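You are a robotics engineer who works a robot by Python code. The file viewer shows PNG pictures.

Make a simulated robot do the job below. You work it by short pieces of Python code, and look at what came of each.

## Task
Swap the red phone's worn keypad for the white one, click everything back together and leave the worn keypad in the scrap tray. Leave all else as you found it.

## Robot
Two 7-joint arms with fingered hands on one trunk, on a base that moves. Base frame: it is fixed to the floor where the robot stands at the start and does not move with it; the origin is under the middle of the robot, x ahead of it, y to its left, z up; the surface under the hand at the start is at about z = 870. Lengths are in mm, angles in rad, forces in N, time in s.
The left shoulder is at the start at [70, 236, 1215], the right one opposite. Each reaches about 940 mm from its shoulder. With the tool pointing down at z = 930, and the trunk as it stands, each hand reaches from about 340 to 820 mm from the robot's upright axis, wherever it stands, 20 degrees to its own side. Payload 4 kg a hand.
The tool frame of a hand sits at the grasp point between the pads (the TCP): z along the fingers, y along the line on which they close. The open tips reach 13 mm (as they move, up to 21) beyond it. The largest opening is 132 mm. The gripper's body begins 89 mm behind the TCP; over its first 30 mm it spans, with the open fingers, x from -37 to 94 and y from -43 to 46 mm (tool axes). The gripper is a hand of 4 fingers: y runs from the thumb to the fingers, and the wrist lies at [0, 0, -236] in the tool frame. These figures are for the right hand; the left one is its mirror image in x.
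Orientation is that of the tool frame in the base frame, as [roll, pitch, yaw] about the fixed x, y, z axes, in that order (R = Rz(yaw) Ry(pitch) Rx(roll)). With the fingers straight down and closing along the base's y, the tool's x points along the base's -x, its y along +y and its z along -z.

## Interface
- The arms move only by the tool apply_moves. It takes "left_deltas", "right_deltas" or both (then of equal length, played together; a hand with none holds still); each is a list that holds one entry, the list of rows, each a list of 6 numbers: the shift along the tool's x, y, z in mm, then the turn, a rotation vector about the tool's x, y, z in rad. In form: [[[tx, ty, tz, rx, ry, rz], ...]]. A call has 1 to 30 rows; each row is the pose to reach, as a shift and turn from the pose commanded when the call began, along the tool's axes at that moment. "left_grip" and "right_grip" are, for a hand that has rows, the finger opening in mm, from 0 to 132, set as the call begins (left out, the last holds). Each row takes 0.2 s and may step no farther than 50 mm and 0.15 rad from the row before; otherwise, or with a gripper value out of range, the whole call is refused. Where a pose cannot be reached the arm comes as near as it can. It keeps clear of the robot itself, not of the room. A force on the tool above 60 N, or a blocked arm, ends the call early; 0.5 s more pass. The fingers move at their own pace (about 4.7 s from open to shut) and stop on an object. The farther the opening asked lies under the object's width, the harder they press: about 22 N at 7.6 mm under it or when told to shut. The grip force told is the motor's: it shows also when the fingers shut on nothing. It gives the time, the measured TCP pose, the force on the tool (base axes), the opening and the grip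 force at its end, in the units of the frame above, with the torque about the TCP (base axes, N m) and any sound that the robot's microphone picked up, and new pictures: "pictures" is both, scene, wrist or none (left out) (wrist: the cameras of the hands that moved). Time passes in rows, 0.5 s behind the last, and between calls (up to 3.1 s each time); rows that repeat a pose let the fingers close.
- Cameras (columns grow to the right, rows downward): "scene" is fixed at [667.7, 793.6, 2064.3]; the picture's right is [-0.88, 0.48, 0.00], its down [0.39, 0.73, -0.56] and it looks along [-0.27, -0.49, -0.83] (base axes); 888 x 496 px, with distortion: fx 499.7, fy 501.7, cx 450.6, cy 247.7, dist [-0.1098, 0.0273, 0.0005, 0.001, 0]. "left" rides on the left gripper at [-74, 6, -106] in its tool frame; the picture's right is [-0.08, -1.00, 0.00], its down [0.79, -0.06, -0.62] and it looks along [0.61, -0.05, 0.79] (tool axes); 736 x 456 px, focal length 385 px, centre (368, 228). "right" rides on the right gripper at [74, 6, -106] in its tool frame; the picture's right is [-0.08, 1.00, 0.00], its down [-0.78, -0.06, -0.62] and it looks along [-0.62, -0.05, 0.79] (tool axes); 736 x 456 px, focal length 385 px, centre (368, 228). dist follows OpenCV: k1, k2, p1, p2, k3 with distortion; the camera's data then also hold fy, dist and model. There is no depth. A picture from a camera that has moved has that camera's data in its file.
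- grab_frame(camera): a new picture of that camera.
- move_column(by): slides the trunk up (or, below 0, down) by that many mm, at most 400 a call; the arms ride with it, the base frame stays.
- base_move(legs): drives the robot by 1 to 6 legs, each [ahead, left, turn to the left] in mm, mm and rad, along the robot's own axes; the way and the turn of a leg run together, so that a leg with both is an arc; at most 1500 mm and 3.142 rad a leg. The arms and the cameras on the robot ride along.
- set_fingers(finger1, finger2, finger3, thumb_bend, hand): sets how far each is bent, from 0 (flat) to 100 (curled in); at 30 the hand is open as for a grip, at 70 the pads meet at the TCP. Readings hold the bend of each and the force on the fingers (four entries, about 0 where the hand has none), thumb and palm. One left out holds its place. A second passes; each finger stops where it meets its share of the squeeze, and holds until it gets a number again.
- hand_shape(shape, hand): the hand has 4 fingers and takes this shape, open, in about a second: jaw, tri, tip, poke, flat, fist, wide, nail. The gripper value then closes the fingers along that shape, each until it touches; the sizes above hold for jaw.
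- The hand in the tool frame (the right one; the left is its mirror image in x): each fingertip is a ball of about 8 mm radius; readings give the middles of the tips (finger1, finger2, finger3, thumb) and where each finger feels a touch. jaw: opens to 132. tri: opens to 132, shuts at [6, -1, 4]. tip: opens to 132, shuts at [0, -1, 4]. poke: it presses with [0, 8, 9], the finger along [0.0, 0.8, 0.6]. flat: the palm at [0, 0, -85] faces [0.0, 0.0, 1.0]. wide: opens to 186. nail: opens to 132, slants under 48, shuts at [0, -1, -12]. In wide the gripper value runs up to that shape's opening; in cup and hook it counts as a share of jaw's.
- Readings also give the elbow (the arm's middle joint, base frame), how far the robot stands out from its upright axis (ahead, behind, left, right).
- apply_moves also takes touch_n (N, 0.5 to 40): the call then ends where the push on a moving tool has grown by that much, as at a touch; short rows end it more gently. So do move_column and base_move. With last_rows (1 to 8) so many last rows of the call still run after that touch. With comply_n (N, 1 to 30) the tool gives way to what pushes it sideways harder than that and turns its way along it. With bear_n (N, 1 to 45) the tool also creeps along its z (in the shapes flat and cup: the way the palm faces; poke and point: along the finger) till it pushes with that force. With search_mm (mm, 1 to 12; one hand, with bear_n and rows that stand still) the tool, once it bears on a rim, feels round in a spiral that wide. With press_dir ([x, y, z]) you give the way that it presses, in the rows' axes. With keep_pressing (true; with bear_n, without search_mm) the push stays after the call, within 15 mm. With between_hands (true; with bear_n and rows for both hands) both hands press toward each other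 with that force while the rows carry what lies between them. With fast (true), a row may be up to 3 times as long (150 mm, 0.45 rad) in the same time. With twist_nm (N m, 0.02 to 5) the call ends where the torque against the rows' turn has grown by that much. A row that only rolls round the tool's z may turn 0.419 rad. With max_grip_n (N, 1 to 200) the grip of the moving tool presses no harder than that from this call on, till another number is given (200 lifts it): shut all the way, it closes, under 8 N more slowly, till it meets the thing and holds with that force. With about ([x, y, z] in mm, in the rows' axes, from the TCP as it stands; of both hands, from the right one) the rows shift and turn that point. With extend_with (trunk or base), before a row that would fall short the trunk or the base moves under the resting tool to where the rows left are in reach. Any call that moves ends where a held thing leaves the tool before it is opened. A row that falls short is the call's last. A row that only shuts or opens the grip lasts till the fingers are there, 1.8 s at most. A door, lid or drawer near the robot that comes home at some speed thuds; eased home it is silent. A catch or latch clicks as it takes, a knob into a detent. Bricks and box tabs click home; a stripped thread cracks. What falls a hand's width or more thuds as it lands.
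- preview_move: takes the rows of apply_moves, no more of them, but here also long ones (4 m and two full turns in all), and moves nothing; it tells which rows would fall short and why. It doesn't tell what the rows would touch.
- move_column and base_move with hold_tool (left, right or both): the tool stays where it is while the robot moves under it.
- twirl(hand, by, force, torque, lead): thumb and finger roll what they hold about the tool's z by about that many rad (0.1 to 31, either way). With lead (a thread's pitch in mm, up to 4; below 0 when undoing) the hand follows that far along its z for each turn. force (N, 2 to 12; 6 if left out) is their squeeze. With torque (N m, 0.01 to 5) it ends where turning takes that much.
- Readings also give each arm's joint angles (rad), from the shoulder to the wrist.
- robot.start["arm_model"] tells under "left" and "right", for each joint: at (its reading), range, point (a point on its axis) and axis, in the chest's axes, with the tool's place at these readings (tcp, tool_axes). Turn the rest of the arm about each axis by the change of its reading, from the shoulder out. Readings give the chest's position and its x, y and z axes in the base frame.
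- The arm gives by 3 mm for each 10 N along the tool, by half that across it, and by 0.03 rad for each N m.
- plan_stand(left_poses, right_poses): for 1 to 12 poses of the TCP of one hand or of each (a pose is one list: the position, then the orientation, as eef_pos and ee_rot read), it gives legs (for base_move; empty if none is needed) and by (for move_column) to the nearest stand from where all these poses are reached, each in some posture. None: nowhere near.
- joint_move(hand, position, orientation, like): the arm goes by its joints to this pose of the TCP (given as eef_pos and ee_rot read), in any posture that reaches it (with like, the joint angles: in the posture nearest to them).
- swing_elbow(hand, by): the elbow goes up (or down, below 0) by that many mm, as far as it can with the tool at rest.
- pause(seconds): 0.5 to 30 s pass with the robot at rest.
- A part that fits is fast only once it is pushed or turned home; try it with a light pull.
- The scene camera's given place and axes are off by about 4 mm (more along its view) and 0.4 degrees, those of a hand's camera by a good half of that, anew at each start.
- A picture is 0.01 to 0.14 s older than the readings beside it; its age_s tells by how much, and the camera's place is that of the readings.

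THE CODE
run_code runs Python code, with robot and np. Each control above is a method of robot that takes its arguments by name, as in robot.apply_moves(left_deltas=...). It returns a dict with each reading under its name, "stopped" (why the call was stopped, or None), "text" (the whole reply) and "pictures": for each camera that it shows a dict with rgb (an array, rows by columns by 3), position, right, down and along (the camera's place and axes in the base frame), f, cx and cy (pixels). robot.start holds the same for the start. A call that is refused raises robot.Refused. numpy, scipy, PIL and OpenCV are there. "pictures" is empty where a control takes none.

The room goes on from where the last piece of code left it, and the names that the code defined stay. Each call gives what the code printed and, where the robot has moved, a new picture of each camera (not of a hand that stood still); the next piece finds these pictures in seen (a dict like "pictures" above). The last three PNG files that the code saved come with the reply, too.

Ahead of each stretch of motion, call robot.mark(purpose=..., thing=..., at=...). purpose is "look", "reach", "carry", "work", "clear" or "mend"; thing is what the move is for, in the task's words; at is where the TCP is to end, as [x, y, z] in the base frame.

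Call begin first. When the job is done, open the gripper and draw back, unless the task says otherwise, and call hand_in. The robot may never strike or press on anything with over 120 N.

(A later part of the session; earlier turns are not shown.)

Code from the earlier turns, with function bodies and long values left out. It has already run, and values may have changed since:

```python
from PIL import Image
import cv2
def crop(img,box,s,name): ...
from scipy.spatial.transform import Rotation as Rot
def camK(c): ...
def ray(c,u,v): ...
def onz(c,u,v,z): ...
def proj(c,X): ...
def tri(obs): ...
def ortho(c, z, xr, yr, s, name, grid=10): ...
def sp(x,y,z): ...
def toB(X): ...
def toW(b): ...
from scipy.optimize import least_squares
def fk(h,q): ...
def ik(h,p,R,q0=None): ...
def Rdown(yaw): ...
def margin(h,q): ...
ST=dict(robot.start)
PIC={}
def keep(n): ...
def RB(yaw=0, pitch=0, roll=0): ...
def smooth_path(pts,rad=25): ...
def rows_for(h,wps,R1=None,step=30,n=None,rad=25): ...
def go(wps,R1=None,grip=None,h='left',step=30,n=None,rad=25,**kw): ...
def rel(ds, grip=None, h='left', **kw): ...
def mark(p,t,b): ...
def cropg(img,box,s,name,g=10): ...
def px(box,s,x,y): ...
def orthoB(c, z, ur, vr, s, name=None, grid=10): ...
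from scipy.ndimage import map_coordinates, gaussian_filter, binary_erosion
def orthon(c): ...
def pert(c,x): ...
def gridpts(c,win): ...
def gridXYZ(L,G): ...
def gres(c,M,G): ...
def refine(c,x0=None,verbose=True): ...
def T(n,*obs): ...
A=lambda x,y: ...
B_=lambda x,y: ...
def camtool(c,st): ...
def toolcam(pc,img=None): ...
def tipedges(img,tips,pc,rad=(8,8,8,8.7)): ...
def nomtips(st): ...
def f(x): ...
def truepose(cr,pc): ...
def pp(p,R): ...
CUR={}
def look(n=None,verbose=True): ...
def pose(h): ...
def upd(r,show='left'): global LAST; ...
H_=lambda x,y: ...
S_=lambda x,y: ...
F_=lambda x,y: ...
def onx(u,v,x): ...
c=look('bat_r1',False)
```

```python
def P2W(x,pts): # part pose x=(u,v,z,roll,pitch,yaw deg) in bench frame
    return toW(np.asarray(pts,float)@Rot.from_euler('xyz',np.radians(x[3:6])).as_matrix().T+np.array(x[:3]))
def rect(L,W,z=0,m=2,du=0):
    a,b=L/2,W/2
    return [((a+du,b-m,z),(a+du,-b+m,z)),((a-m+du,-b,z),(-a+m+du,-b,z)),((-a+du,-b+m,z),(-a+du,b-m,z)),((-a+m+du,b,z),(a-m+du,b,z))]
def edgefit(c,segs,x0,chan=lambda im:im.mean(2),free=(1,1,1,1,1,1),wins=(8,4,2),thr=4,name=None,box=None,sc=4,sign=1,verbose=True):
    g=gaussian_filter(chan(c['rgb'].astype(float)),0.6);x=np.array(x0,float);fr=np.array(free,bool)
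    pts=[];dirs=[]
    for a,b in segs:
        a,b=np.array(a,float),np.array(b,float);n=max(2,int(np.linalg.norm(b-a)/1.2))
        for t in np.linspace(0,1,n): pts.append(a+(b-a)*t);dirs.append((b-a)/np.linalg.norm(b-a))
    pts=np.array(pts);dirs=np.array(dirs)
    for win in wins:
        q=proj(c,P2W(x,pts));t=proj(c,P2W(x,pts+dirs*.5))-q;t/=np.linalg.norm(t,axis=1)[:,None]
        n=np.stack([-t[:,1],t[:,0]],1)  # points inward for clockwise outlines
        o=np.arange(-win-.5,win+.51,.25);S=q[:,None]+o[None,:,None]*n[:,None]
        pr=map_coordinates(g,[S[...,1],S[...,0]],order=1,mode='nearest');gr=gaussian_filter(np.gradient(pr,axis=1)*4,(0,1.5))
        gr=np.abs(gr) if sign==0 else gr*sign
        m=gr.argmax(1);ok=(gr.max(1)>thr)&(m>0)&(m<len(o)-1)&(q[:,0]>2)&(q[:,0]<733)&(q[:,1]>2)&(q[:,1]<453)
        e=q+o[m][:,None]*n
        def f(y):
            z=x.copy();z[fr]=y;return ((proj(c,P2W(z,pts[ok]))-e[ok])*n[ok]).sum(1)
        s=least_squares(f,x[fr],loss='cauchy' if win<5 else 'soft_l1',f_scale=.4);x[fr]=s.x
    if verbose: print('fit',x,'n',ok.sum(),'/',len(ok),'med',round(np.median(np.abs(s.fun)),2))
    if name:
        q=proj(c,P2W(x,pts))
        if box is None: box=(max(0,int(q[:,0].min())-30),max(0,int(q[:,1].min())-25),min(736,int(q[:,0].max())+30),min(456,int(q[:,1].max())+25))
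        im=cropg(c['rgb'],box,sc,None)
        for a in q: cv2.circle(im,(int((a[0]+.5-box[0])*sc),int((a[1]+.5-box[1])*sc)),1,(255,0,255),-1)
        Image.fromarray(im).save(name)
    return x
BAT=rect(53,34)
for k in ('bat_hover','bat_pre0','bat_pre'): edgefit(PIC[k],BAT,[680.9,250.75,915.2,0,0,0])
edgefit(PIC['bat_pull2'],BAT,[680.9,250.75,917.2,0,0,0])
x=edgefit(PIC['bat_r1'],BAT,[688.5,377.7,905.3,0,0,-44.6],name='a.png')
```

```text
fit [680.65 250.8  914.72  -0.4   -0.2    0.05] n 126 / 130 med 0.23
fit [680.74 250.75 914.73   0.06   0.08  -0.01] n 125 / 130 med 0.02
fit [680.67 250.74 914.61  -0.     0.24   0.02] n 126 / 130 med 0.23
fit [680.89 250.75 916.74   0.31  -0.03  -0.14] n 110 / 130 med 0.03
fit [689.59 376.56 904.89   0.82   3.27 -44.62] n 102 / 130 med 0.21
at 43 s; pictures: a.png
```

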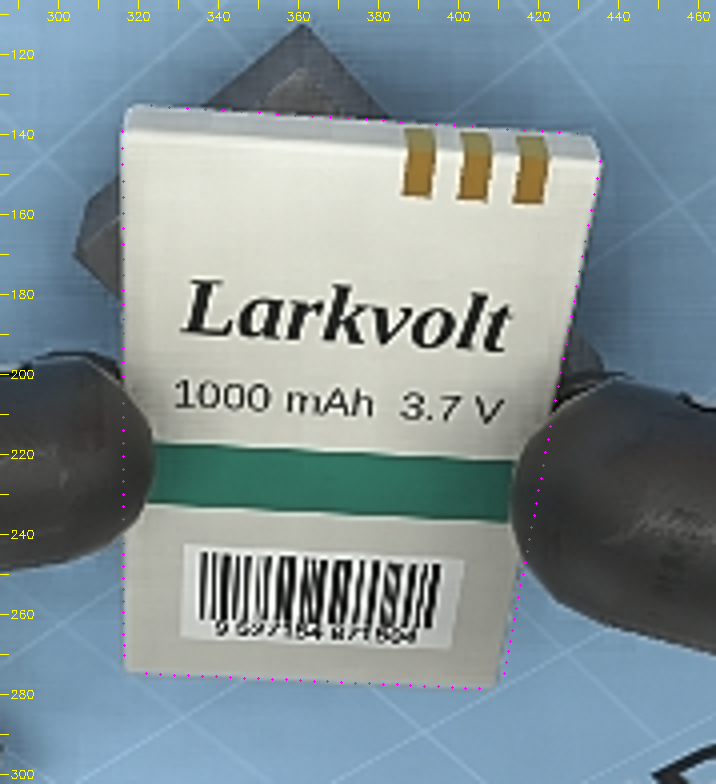

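```python
r=rel([[0,-1.2,-z] for z in (2.5,5,7,8,9,10,11,12)],max_grip_n=7,touch_n=1.5)
print(ST['left_fingertips'])
c=look('bat_down',False)
```

```text
left read [689.22 375.65 887.  ] [  0.32   0.06 -45.17] F [-0.61  0.2   0.5 ] T [ 0.03 -0.04  0.02] w 25.8 g 6.9 ff [0.6, 6.9, 0.0, 0.1, 7.0, 0.1]
  stopped: stopped in row 8 (left hand): the force on the tool changed by as much as was asked; the commanded pose now lies on the row's line, as far along as the tool got | ["stopped in row 8 (left hand): the force on the tool changed by as much as was asked; the commanded pose now lies on the row's line, as far along as the tool got"] [('left_touch', [[-22.9, 77.3, 11.5], [-0.7, 16.5, -2.6], None, [0.5, -17.4, -3.0]])]
refine n 226 rms 0.31 x [-0.02  1.75  0.74 -0.76  1.14  6.82] sd [0.08 0.07 0.05 0.41 0.51 0.28]
TRUE [688.44 376.53 890.34] [  0.17   0.25 -44.71]  by camera data [688.77 375.52 889.24] [  0.09   0.31 -44.57]
[[-23.1, 77.3, 4.4], [0.6, 21.0, -10.3], [22.3, 85.3, 1.3], [-0.4, -24.4, -12.1]]
at 45 s; pictures: scene, left
```

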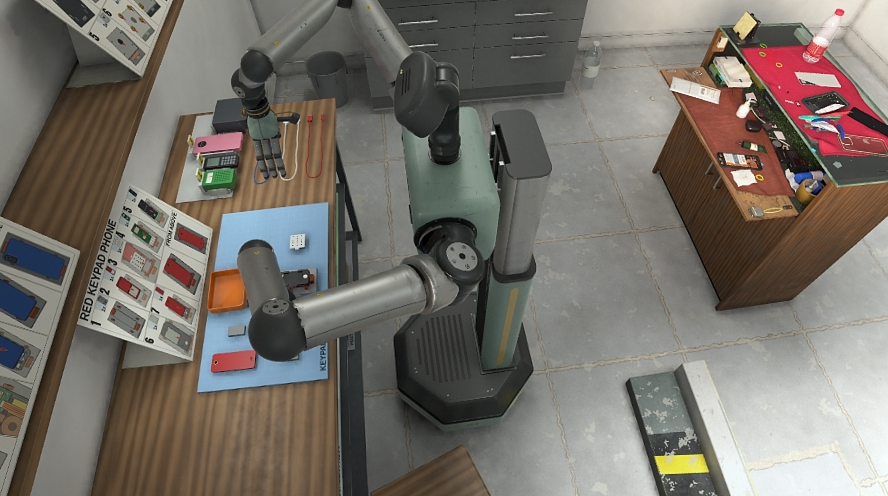

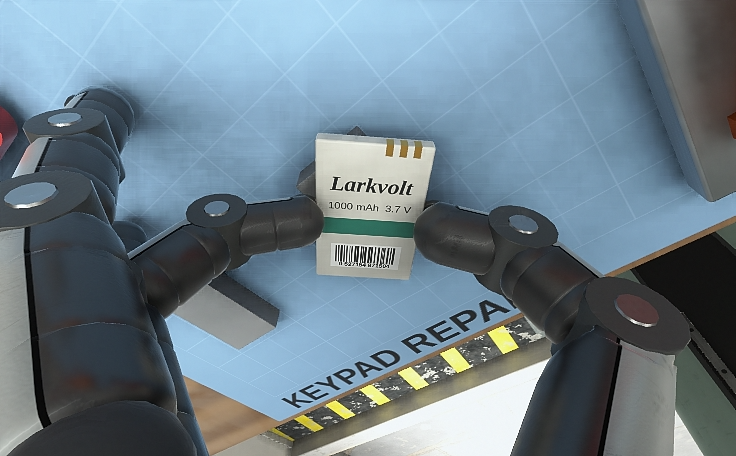

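```python
mark('clear',"red phone's battery",[688.4,376.5,890.3])
r=rel([[0,0,0]]*2,grip=37)
print(ST['left_fingertips'])
c=look('bat_rel',False);Image.fromarray(c['rgb']).save('a.png')
mark('reach',"red phone's inner frame",[700,251.5,909])
r=go([[688.4,376.5,932],[700,251.5,936],[700,251.5,922]],RB(0),grip=47,step=28,n=11,rad=20)
print(ST['left_fingertips'])
c=look('fr_hover',False)
Image.fromarray(np.clip(orthoB(c,914.7,(625,760),(215,285),7).astype(float)*2,0,255).astype(np.uint8)).save('b.png')
```

```text
left read [689.22 375.65 887.1 ] [  0.32   0.06 -45.17] F [ 1.1  0.2 -0.4] T [-0.   -0.02 -0.01] w 34.3 g 0.0 ff [0.5, 0.0, 0.0, 0.0, 0.2, 0.0]
  stopped: None | [] [('left_touch', [[-22.9, 77.7, 10.8], None, None, None])]
refine n 228 rms 0.3 x [-0.12  1.71  0.74 -0.58  1.23  6.86] sd [0.07 0.07 0.05 0.38 0.49 0.28]
TRUE [688.32 376.49 890.56] [  0.16   0.26 -44.71]  by camera data [688.76 375.51 889.44] [  0.08   0.31 -44.58]
[[-23.1, 77.3, 4.4], [0.4, 26.0, -10.2], [22.3, 85.3, 1.3], [-0.3, -29.3, -11.7]]
left read [700.86 249.81 918.8 ] [-0.26  0.   -0.54] F [0.37 1.   0.8 ] T [0.04 0.01 0.03] w 48.0 g 0.0 ff [0.1, 0.0, 0.1, 0.1, 0.1, 0.0]
  stopped: None | [] []
refine n 220 rms 0.24 x [-0.35  0.62 -0.13  1.19  6.1   8.59] sd [0.06 0.06 0.04 0.25 0.41 0.17]
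TRUE [699.93 249.49 921.18] [-0.31  0.29 -0.07]  by camera data [701.22 249.51 920.63] [-0.43  0.1  -0.04]
[[-22.0, 102.3, -12.1], [-0.4, 30.8, -9.6], [22.4, 102.1, -11.6], [-0.1, -32.8, -12.0]]
at 49 s; pictures: scene, left, a.png, b.png
```

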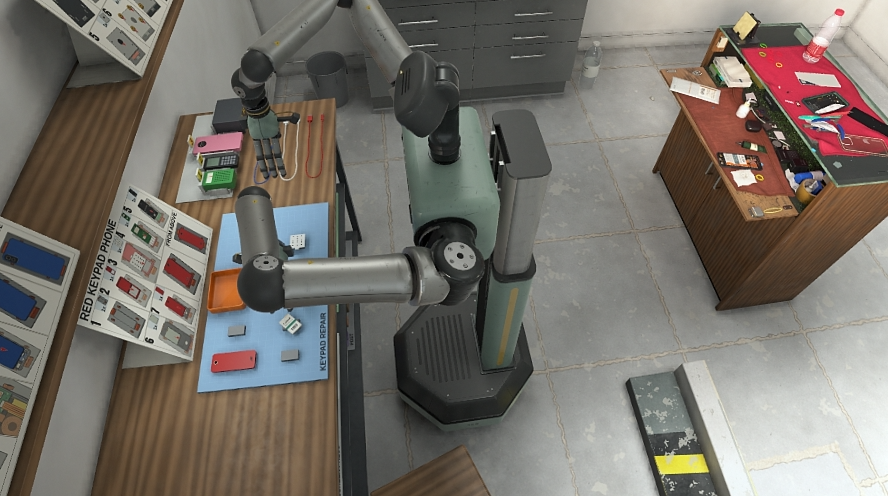

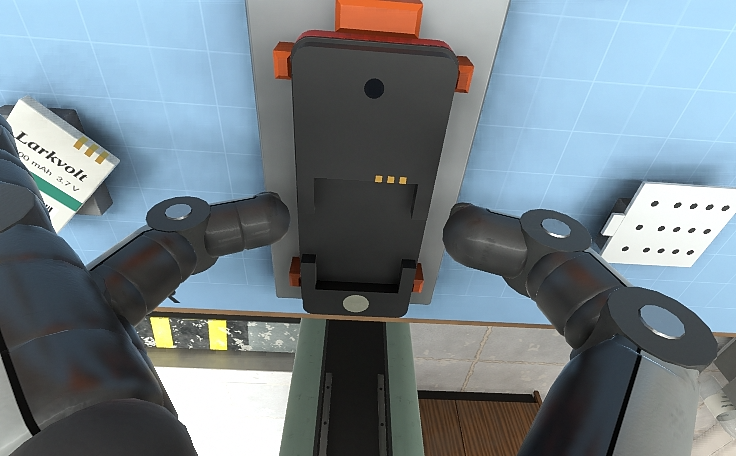

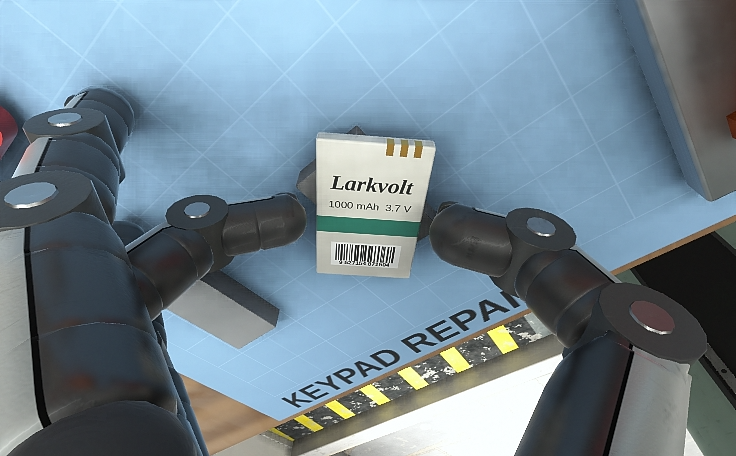

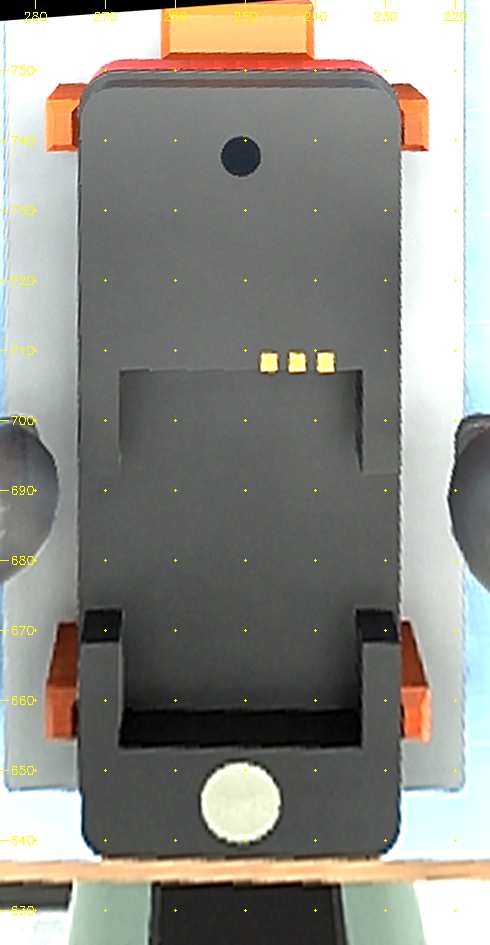

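```python
r=go([[699.5,251.6,909.2]],RB(0),n=4,grip=44)
print(ST['left_fingertips'])
c=look('fr_pre',False)
p=toB(CUR['p'])
if abs(p[2]-909.3)<1.5 and abs(p[1]-251.6)<1.8:
    r=rel([[0,(251.5-p[1]),909.2-p[2]]]*5,grip=25,max_grip_n=16)
    print(ST['left_fingertips'])
    c=look('fr_grip',False)
cropg(np.clip(c['rgb']*2.2,0,255).astype(np.uint8),(250,170,490,280),6,'b.png');
```

```text
left read [699.6  252.01 907.5 ] [ 0.26 -0.46 -0.66] F [-0.33  1.16 -0.2 ] T [ 0.02 -0.   -0.01] w 42.1 g 0.2 ff [0.0, 0.0, 0.1, 0.1, 0.1, 0.0]
  stopped: None | [] []
refine n 193 rms 0.25 x [-0.14  0.2  -0.37 -2.19  3.01  7.26] sd [0.06 0.07 0.04 0.32 0.41 0.2 ]
TRUE [699.5  251.26 909.23] [ 0.11 -0.23 -0.15]  by camera data [700.26 251.95 909.14] [ 0.18 -0.23 -0.04]
[[-23.1, 103.0, -11.6], [-0.4, 29.9, -10.9], [22.4, 100.0, -10.1], [0.5, -30.6, -12.5]]
left read [698.66 251.65 908.  ] [ 0.26 -0.57 -0.66] F [-0.22 -1.69  1.8 ] T [-0.07 -0.03  0.01] w 36.5 g 16.6 ff [0.0, 12.4, 0.0, 0.1, 14.7, 0.0]
  stopped: None | [] [('left_touch', [None, [-0.1, 22.6, -3.5], None, [1.8, -22.8, -3.2]])]
refine n 188 rms 0.24 x [ 1.47  0.5   0.82 -2.58  3.1   7.02] sd [0.06 0.07 0.04 0.3  0.41 0.18]
TRUE [699.52 250.66 909.98] [ 0.02 -0.26 -0.14]  by camera data [698.69 251.06 908.69] [ 0.11 -0.27 -0.02]
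[[-22.3, 80.8, 3.1], [-0.3, 26.5, -10.6], [23.1, 84.7, 0.6], [0.4, -28.7, -11.9]]
at 52 s; pictures: scene, left, b.png
```

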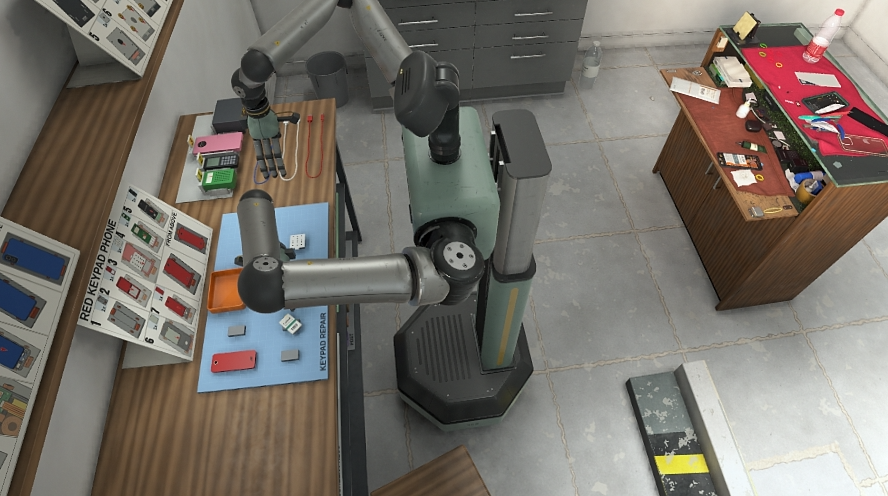

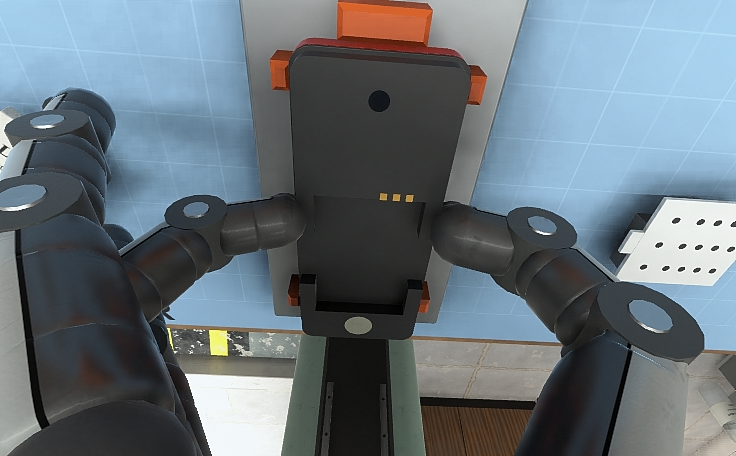

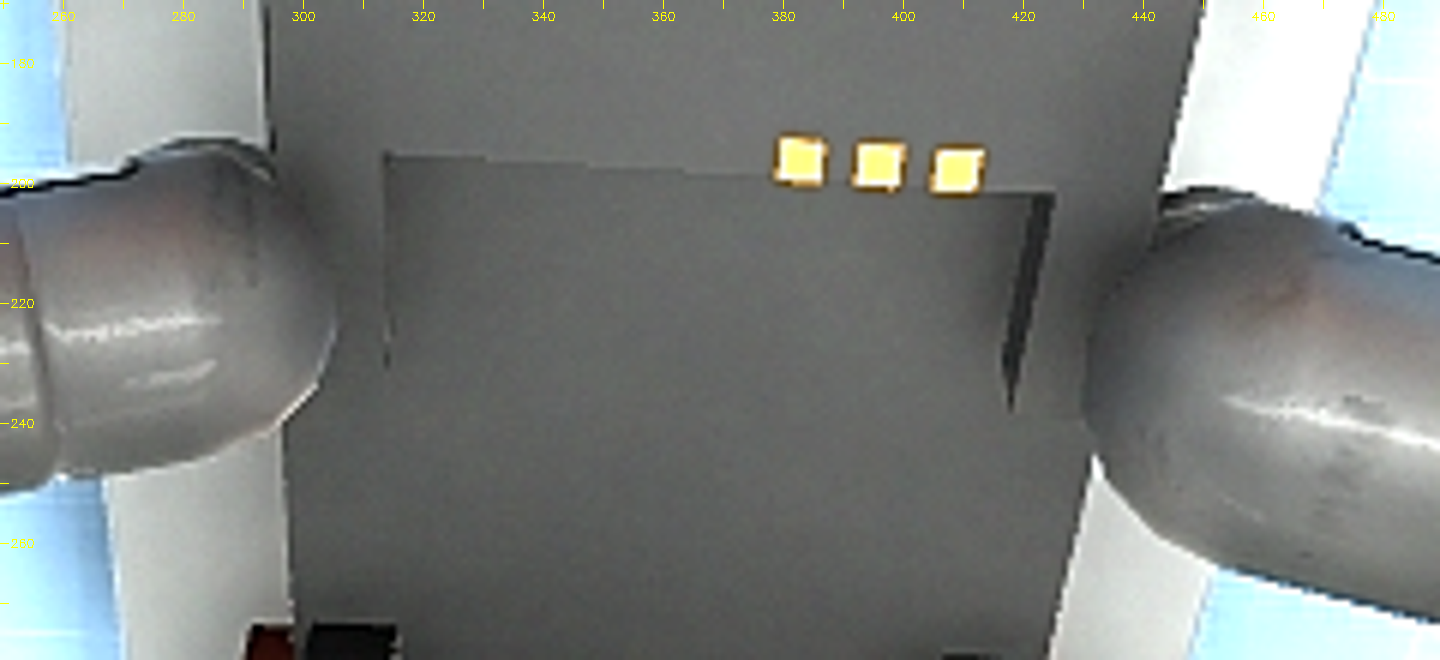

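```python
mark('work',"red phone's inner frame",[699.5,250.7,920])
r=rel([[0,-.6,z] for z in (1.2,2.4,3.6,4.8,6,7.5,9)])
print(ST['left_fingertips'])
c=look('fr_pull',False)
```

```text
left read [700.89 252.82 915.9 ] [ 0.26 -0.57 -0.66] F [ 0.74 -0.25  0.2 ] T [-0.01  0.03 -0.02] w 34.9 g 15.3 ff [0.0, 13.6, 0.1, 0.0, 13.3, 0.1]
  stopped: None | ['heard: pop'] [('left_touch', [None, [-0.9, 22.1, -3.6], None, [2.6, -23.6, -2.1]])]
refine n 196 rms 0.24 x [ 0.04  0.65 -0.6  -1.19  2.98  9.26] sd [0.06 0.06 0.04 0.29 0.42 0.17]
TRUE [700.02 251.69 918.1 ] [ 0.13 -0.22 -0.17]  by camera data [700.59 251.97 918.24] [ 0.14 -0.23 -0.17]
[[-22.1, 79.3, 3.3], [0.2, 26.0, -9.7], [22.6, 87.5, -0.5], [-0.2, -30.2, -10.7]]
at 54 s; pictures: scene, left
```

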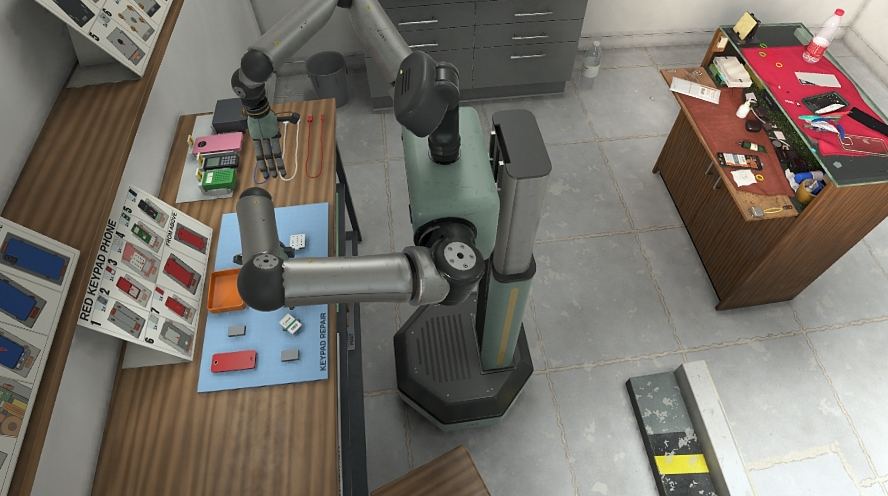

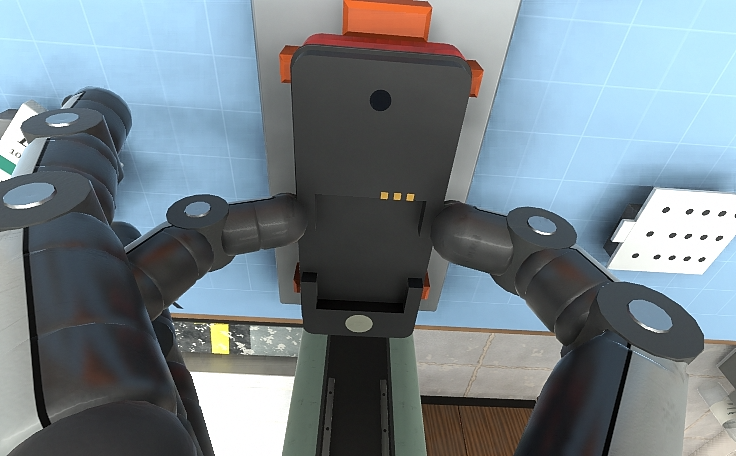

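```python
mark('carry',"red phone's inner frame",[692,461.5,891])
r=go([[700,251.7,938],[692,461.5,936],[692,461.5,904]],RB(0),step=30,n=14,rad=18)
c=look('fr_r2',False);Image.fromarray(c['rgb']).save('a.png')
p=toB(CUR['p'])
if r['stopped'] is None and ST['left_grasp_force']>8:
    r=rel([[692-p[0],461.5-p[1],z-p[2]] for z in (901,898,896,894.5,893,892,891,890,889,888)],max_grip_n=9,touch_n=1.5)
    print(ST['left_fingertips'])
    c=look('fr_down',False)
```

```text
left read [693.03 462.11 900.9 ] [ 0.09 -0.4  -0.14] F [ 0.08 -0.5   0.1 ] T [ 0.01  0.   -0.04] w 34.9 g 16.5 ff [0.0, 13.3, 0.0, 0.0, 13.3, 0.0]
  stopped: None | [] [('left_touch', [None, [-1.1, 22.4, -2.9], None, [1.9, -23.4, -2.0]])]
refine n 123 rms 0.28 x [ 0.1   1.95  0.17 -2.49  1.3   9.25] sd [0.1  0.08 0.07 0.47 0.73 0.31]
TRUE [691.27 461.99 903.71] [-0.06 -0.12  0.38]  by camera data [691.61 461.1  903.21] [ 0.02 -0.03  0.38]
left read [694.4  461.88 890.1 ] [ 0.21 -0.4  -0.14] F [-0.67  0.07  1.9 ] T [-0.02  0.02  0.01] w 36.1 g 8.4 ff [0.1, 9.0, 0.0, 0.0, 8.7, 0.0]
  stopped: stopped in row 9 (left hand): the force on the tool changed by as much as was asked; the commanded pose now lies on the row's line, as far along as the tool got | ["stopped in row 9 (left hand): the force on the tool changed by as much as was asked; the commanded pose now lies on the row's line, as far along as the tool got"] [('left_touch', [None, [-1.6, 23.2, -2.2], None, [1.5, -24.0, -3.5]])]
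refine n 131 rms 0.3 x [-0.9   0.64 -0.87 -4.06 -0.43  9.22] sd [0.1  0.08 0.07 0.45 0.74 0.34]
TRUE [692.33 461.36 891.53] [-0.04 -0.15  0.38]  by camera data [693.48 461.93 892.18] [0.13 0.04 0.38]
[[-23.1, 77.5, 3.2], [-0.3, 27.9, -10.2], [22.6, 87.5, -0.5], [0.8, -28.9, -12.0]]
at 60 s; pictures: scene, left, a.png
```

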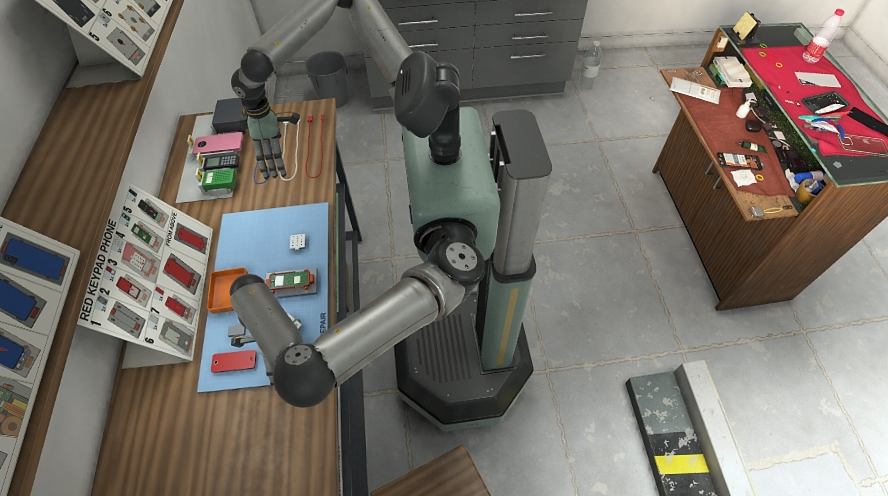

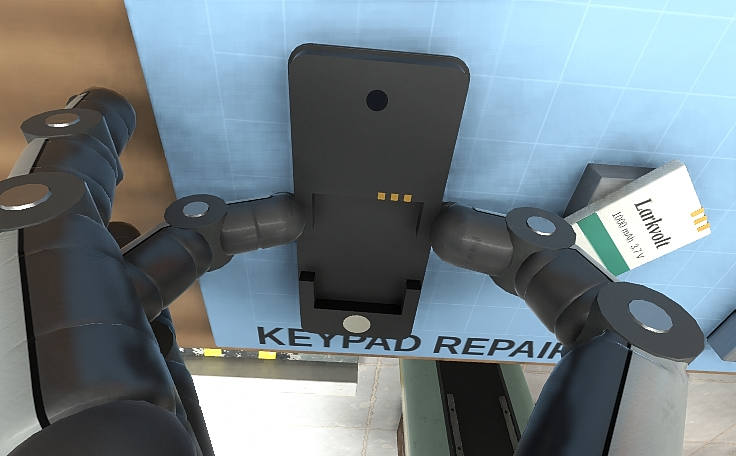

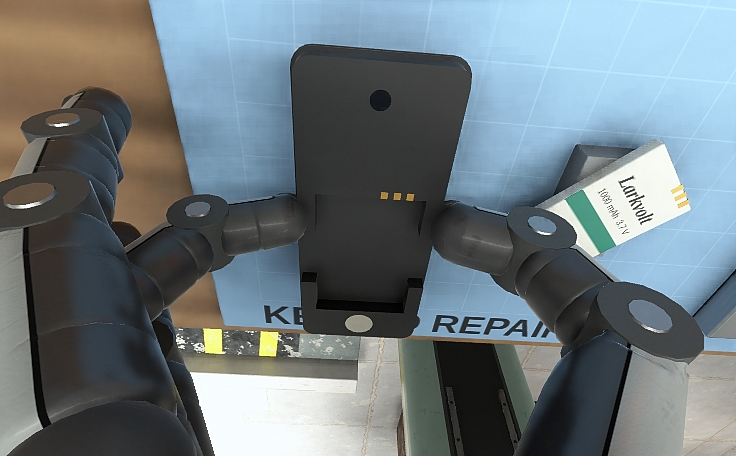

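```python
SC={'board':seen['scene']}
mark('clear',"red phone's inner frame",[692.3,461.4,891.5])
r=rel([[0,0,0]]*2,grip=46)
c=look('fr_rel',False);Image.fromarray(c['rgb']).save('a.png')
mark('reach',"red phone's circuit board",[669,251.3,905])
r=go([[692.3,461.4,928],[684,330,946]],RB(0),step=30,n=8,rad=20)
c=look('bd_side',False)
cropg(c['rgb'],(420,0,720,260),4,'b.png');cropg(SC['board']['rgb'],(255,255,325,305),14,'c.png');
```

```text
left read [694.4  461.88 889.7 ] [ 0.21 -0.4  -0.14] F [-0.01 -0.54  0.5 ] T [-0.01 -0.   -0.02] w 47.8 g 0.1 ff [0.0, 0.0, 0.0, 0.0, 0.1, 0.0]
  stopped: None | [] []
refine n 128 rms 0.32 x [-0.84  0.69 -0.91 -4.17 -0.33  9.03] sd [0.1  0.08 0.08 0.51 0.79 0.36]
TRUE [692.38 461.36 891.11] [-0.08 -0.15  0.37]  by camera data [693.48 461.89 891.79] [0.1  0.04 0.38]
left read [683.31 332.24 944.3 ] [ 0.32 -0.34 -0.6 ] F [ 1.39 -0.01 -0.5 ] T [-0.04 -0.01  0.02] w 47.8 g 0.0 ff [0.0, 0.1, 0.0, 0.1, 0.1, 0.1]
  stopped: None | [] []
refine n 251 rms 0.22 x [-0.27  1.01  1.6  -1.15  3.89  9.12] sd [0.1  0.06 0.06 0.24 0.57 0.16]
TRUE [681.48 331.26 945.54] [ 0.1  -0.19 -0.14]  by camera data [682.46 331.16 943.42] [ 0.11 -0.25 -0.13]
at 65 s; pictures: scene, left, a.png, b.png, c.png
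```

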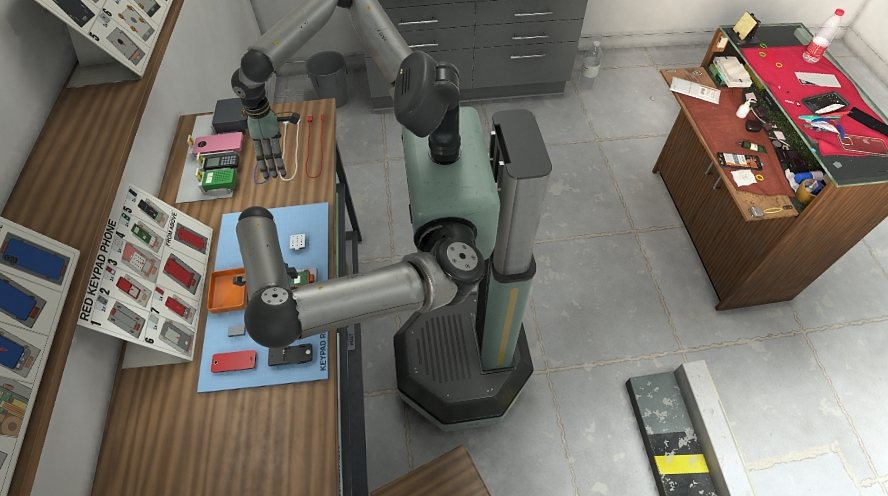

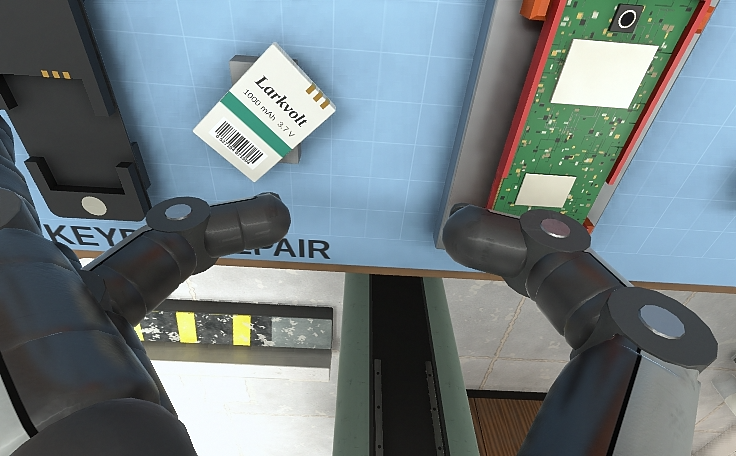

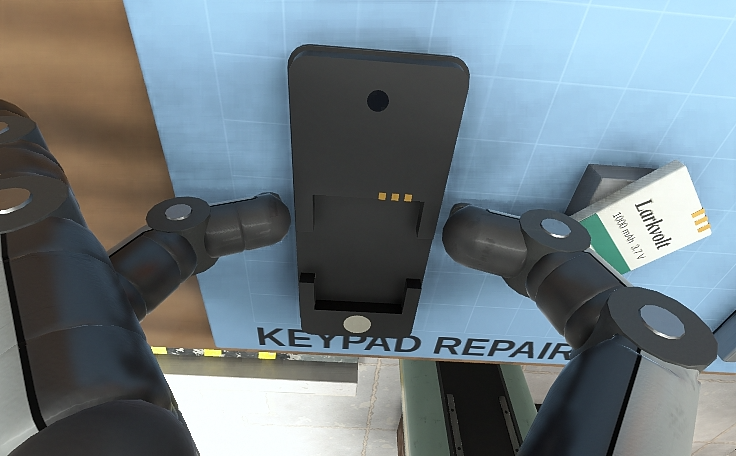

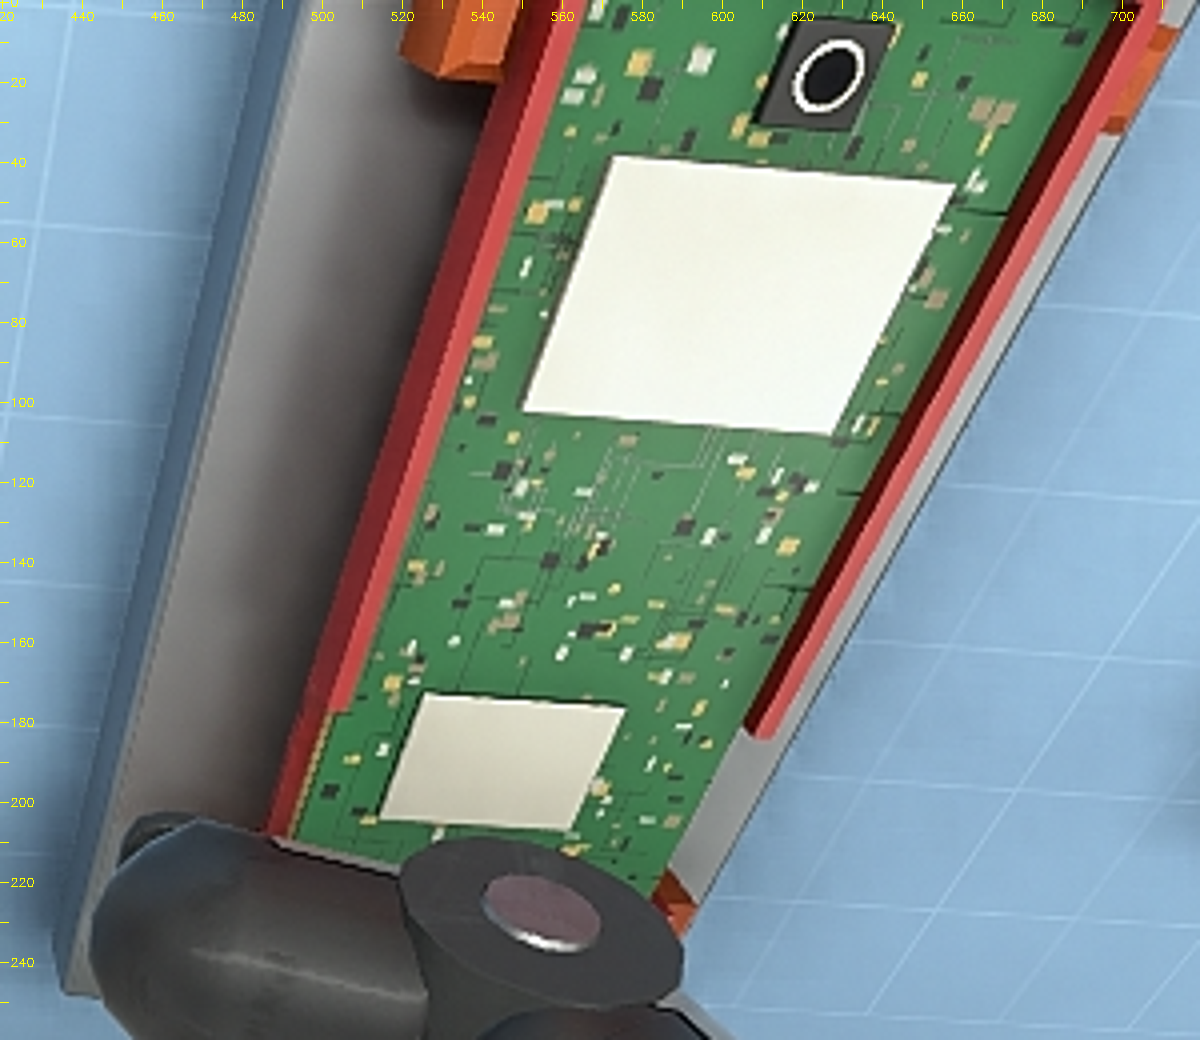

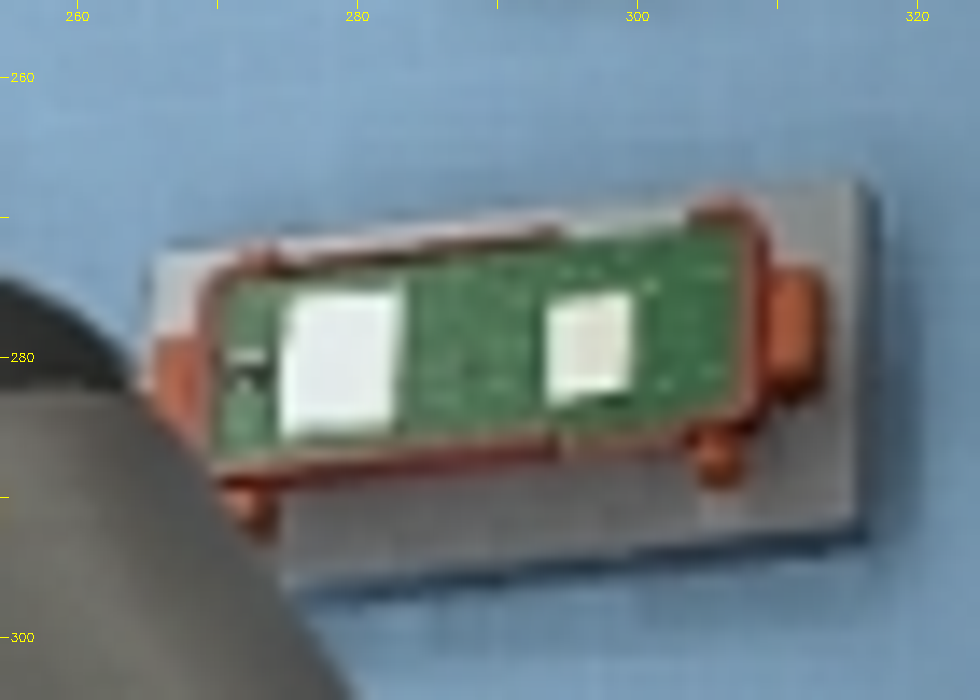

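```python
r=go([[672,256,936],[668,251.3,919]],RB(0),step=30,n=6,rad=20,grip=43)
c=look('bd_hover',False)
cropg(c['rgb'],(240,0,540,300),4,'b.png');
cropg(PIC['bd_side']['rgb'],(470,150,540,220),14,'c.png');
Image.fromarray(np.hstack([orthoB(k,905.5,(625,760),(215,285),8) for k in (PIC['bd_side'],c)])).save('a.png')
```

```text
left read [667.94 250.6  919.  ] [ 0.09  0.4  -0.66] F [-0.06 -0.13 -0.6 ] T [-0.02 -0.01 -0.01] w 42.6 g 0.1 ff [0.0, 0.0, 0.1, 0.2, 0.0, 0.1]
  stopped: None | [] []
refine n 203 rms 0.26 x [0.75 1.07 0.56 0.78 3.42 7.99] sd [0.09 0.07 0.05 0.29 0.61 0.2 ]
TRUE [669.14 249.6  921.76] [-0.07  0.53 -0.09]  by camera data [669.05 249.16 920.72] [-0.18  0.5  -0.03]
at 66 s; pictures: scene, left, b.png, c.png, a.png
```

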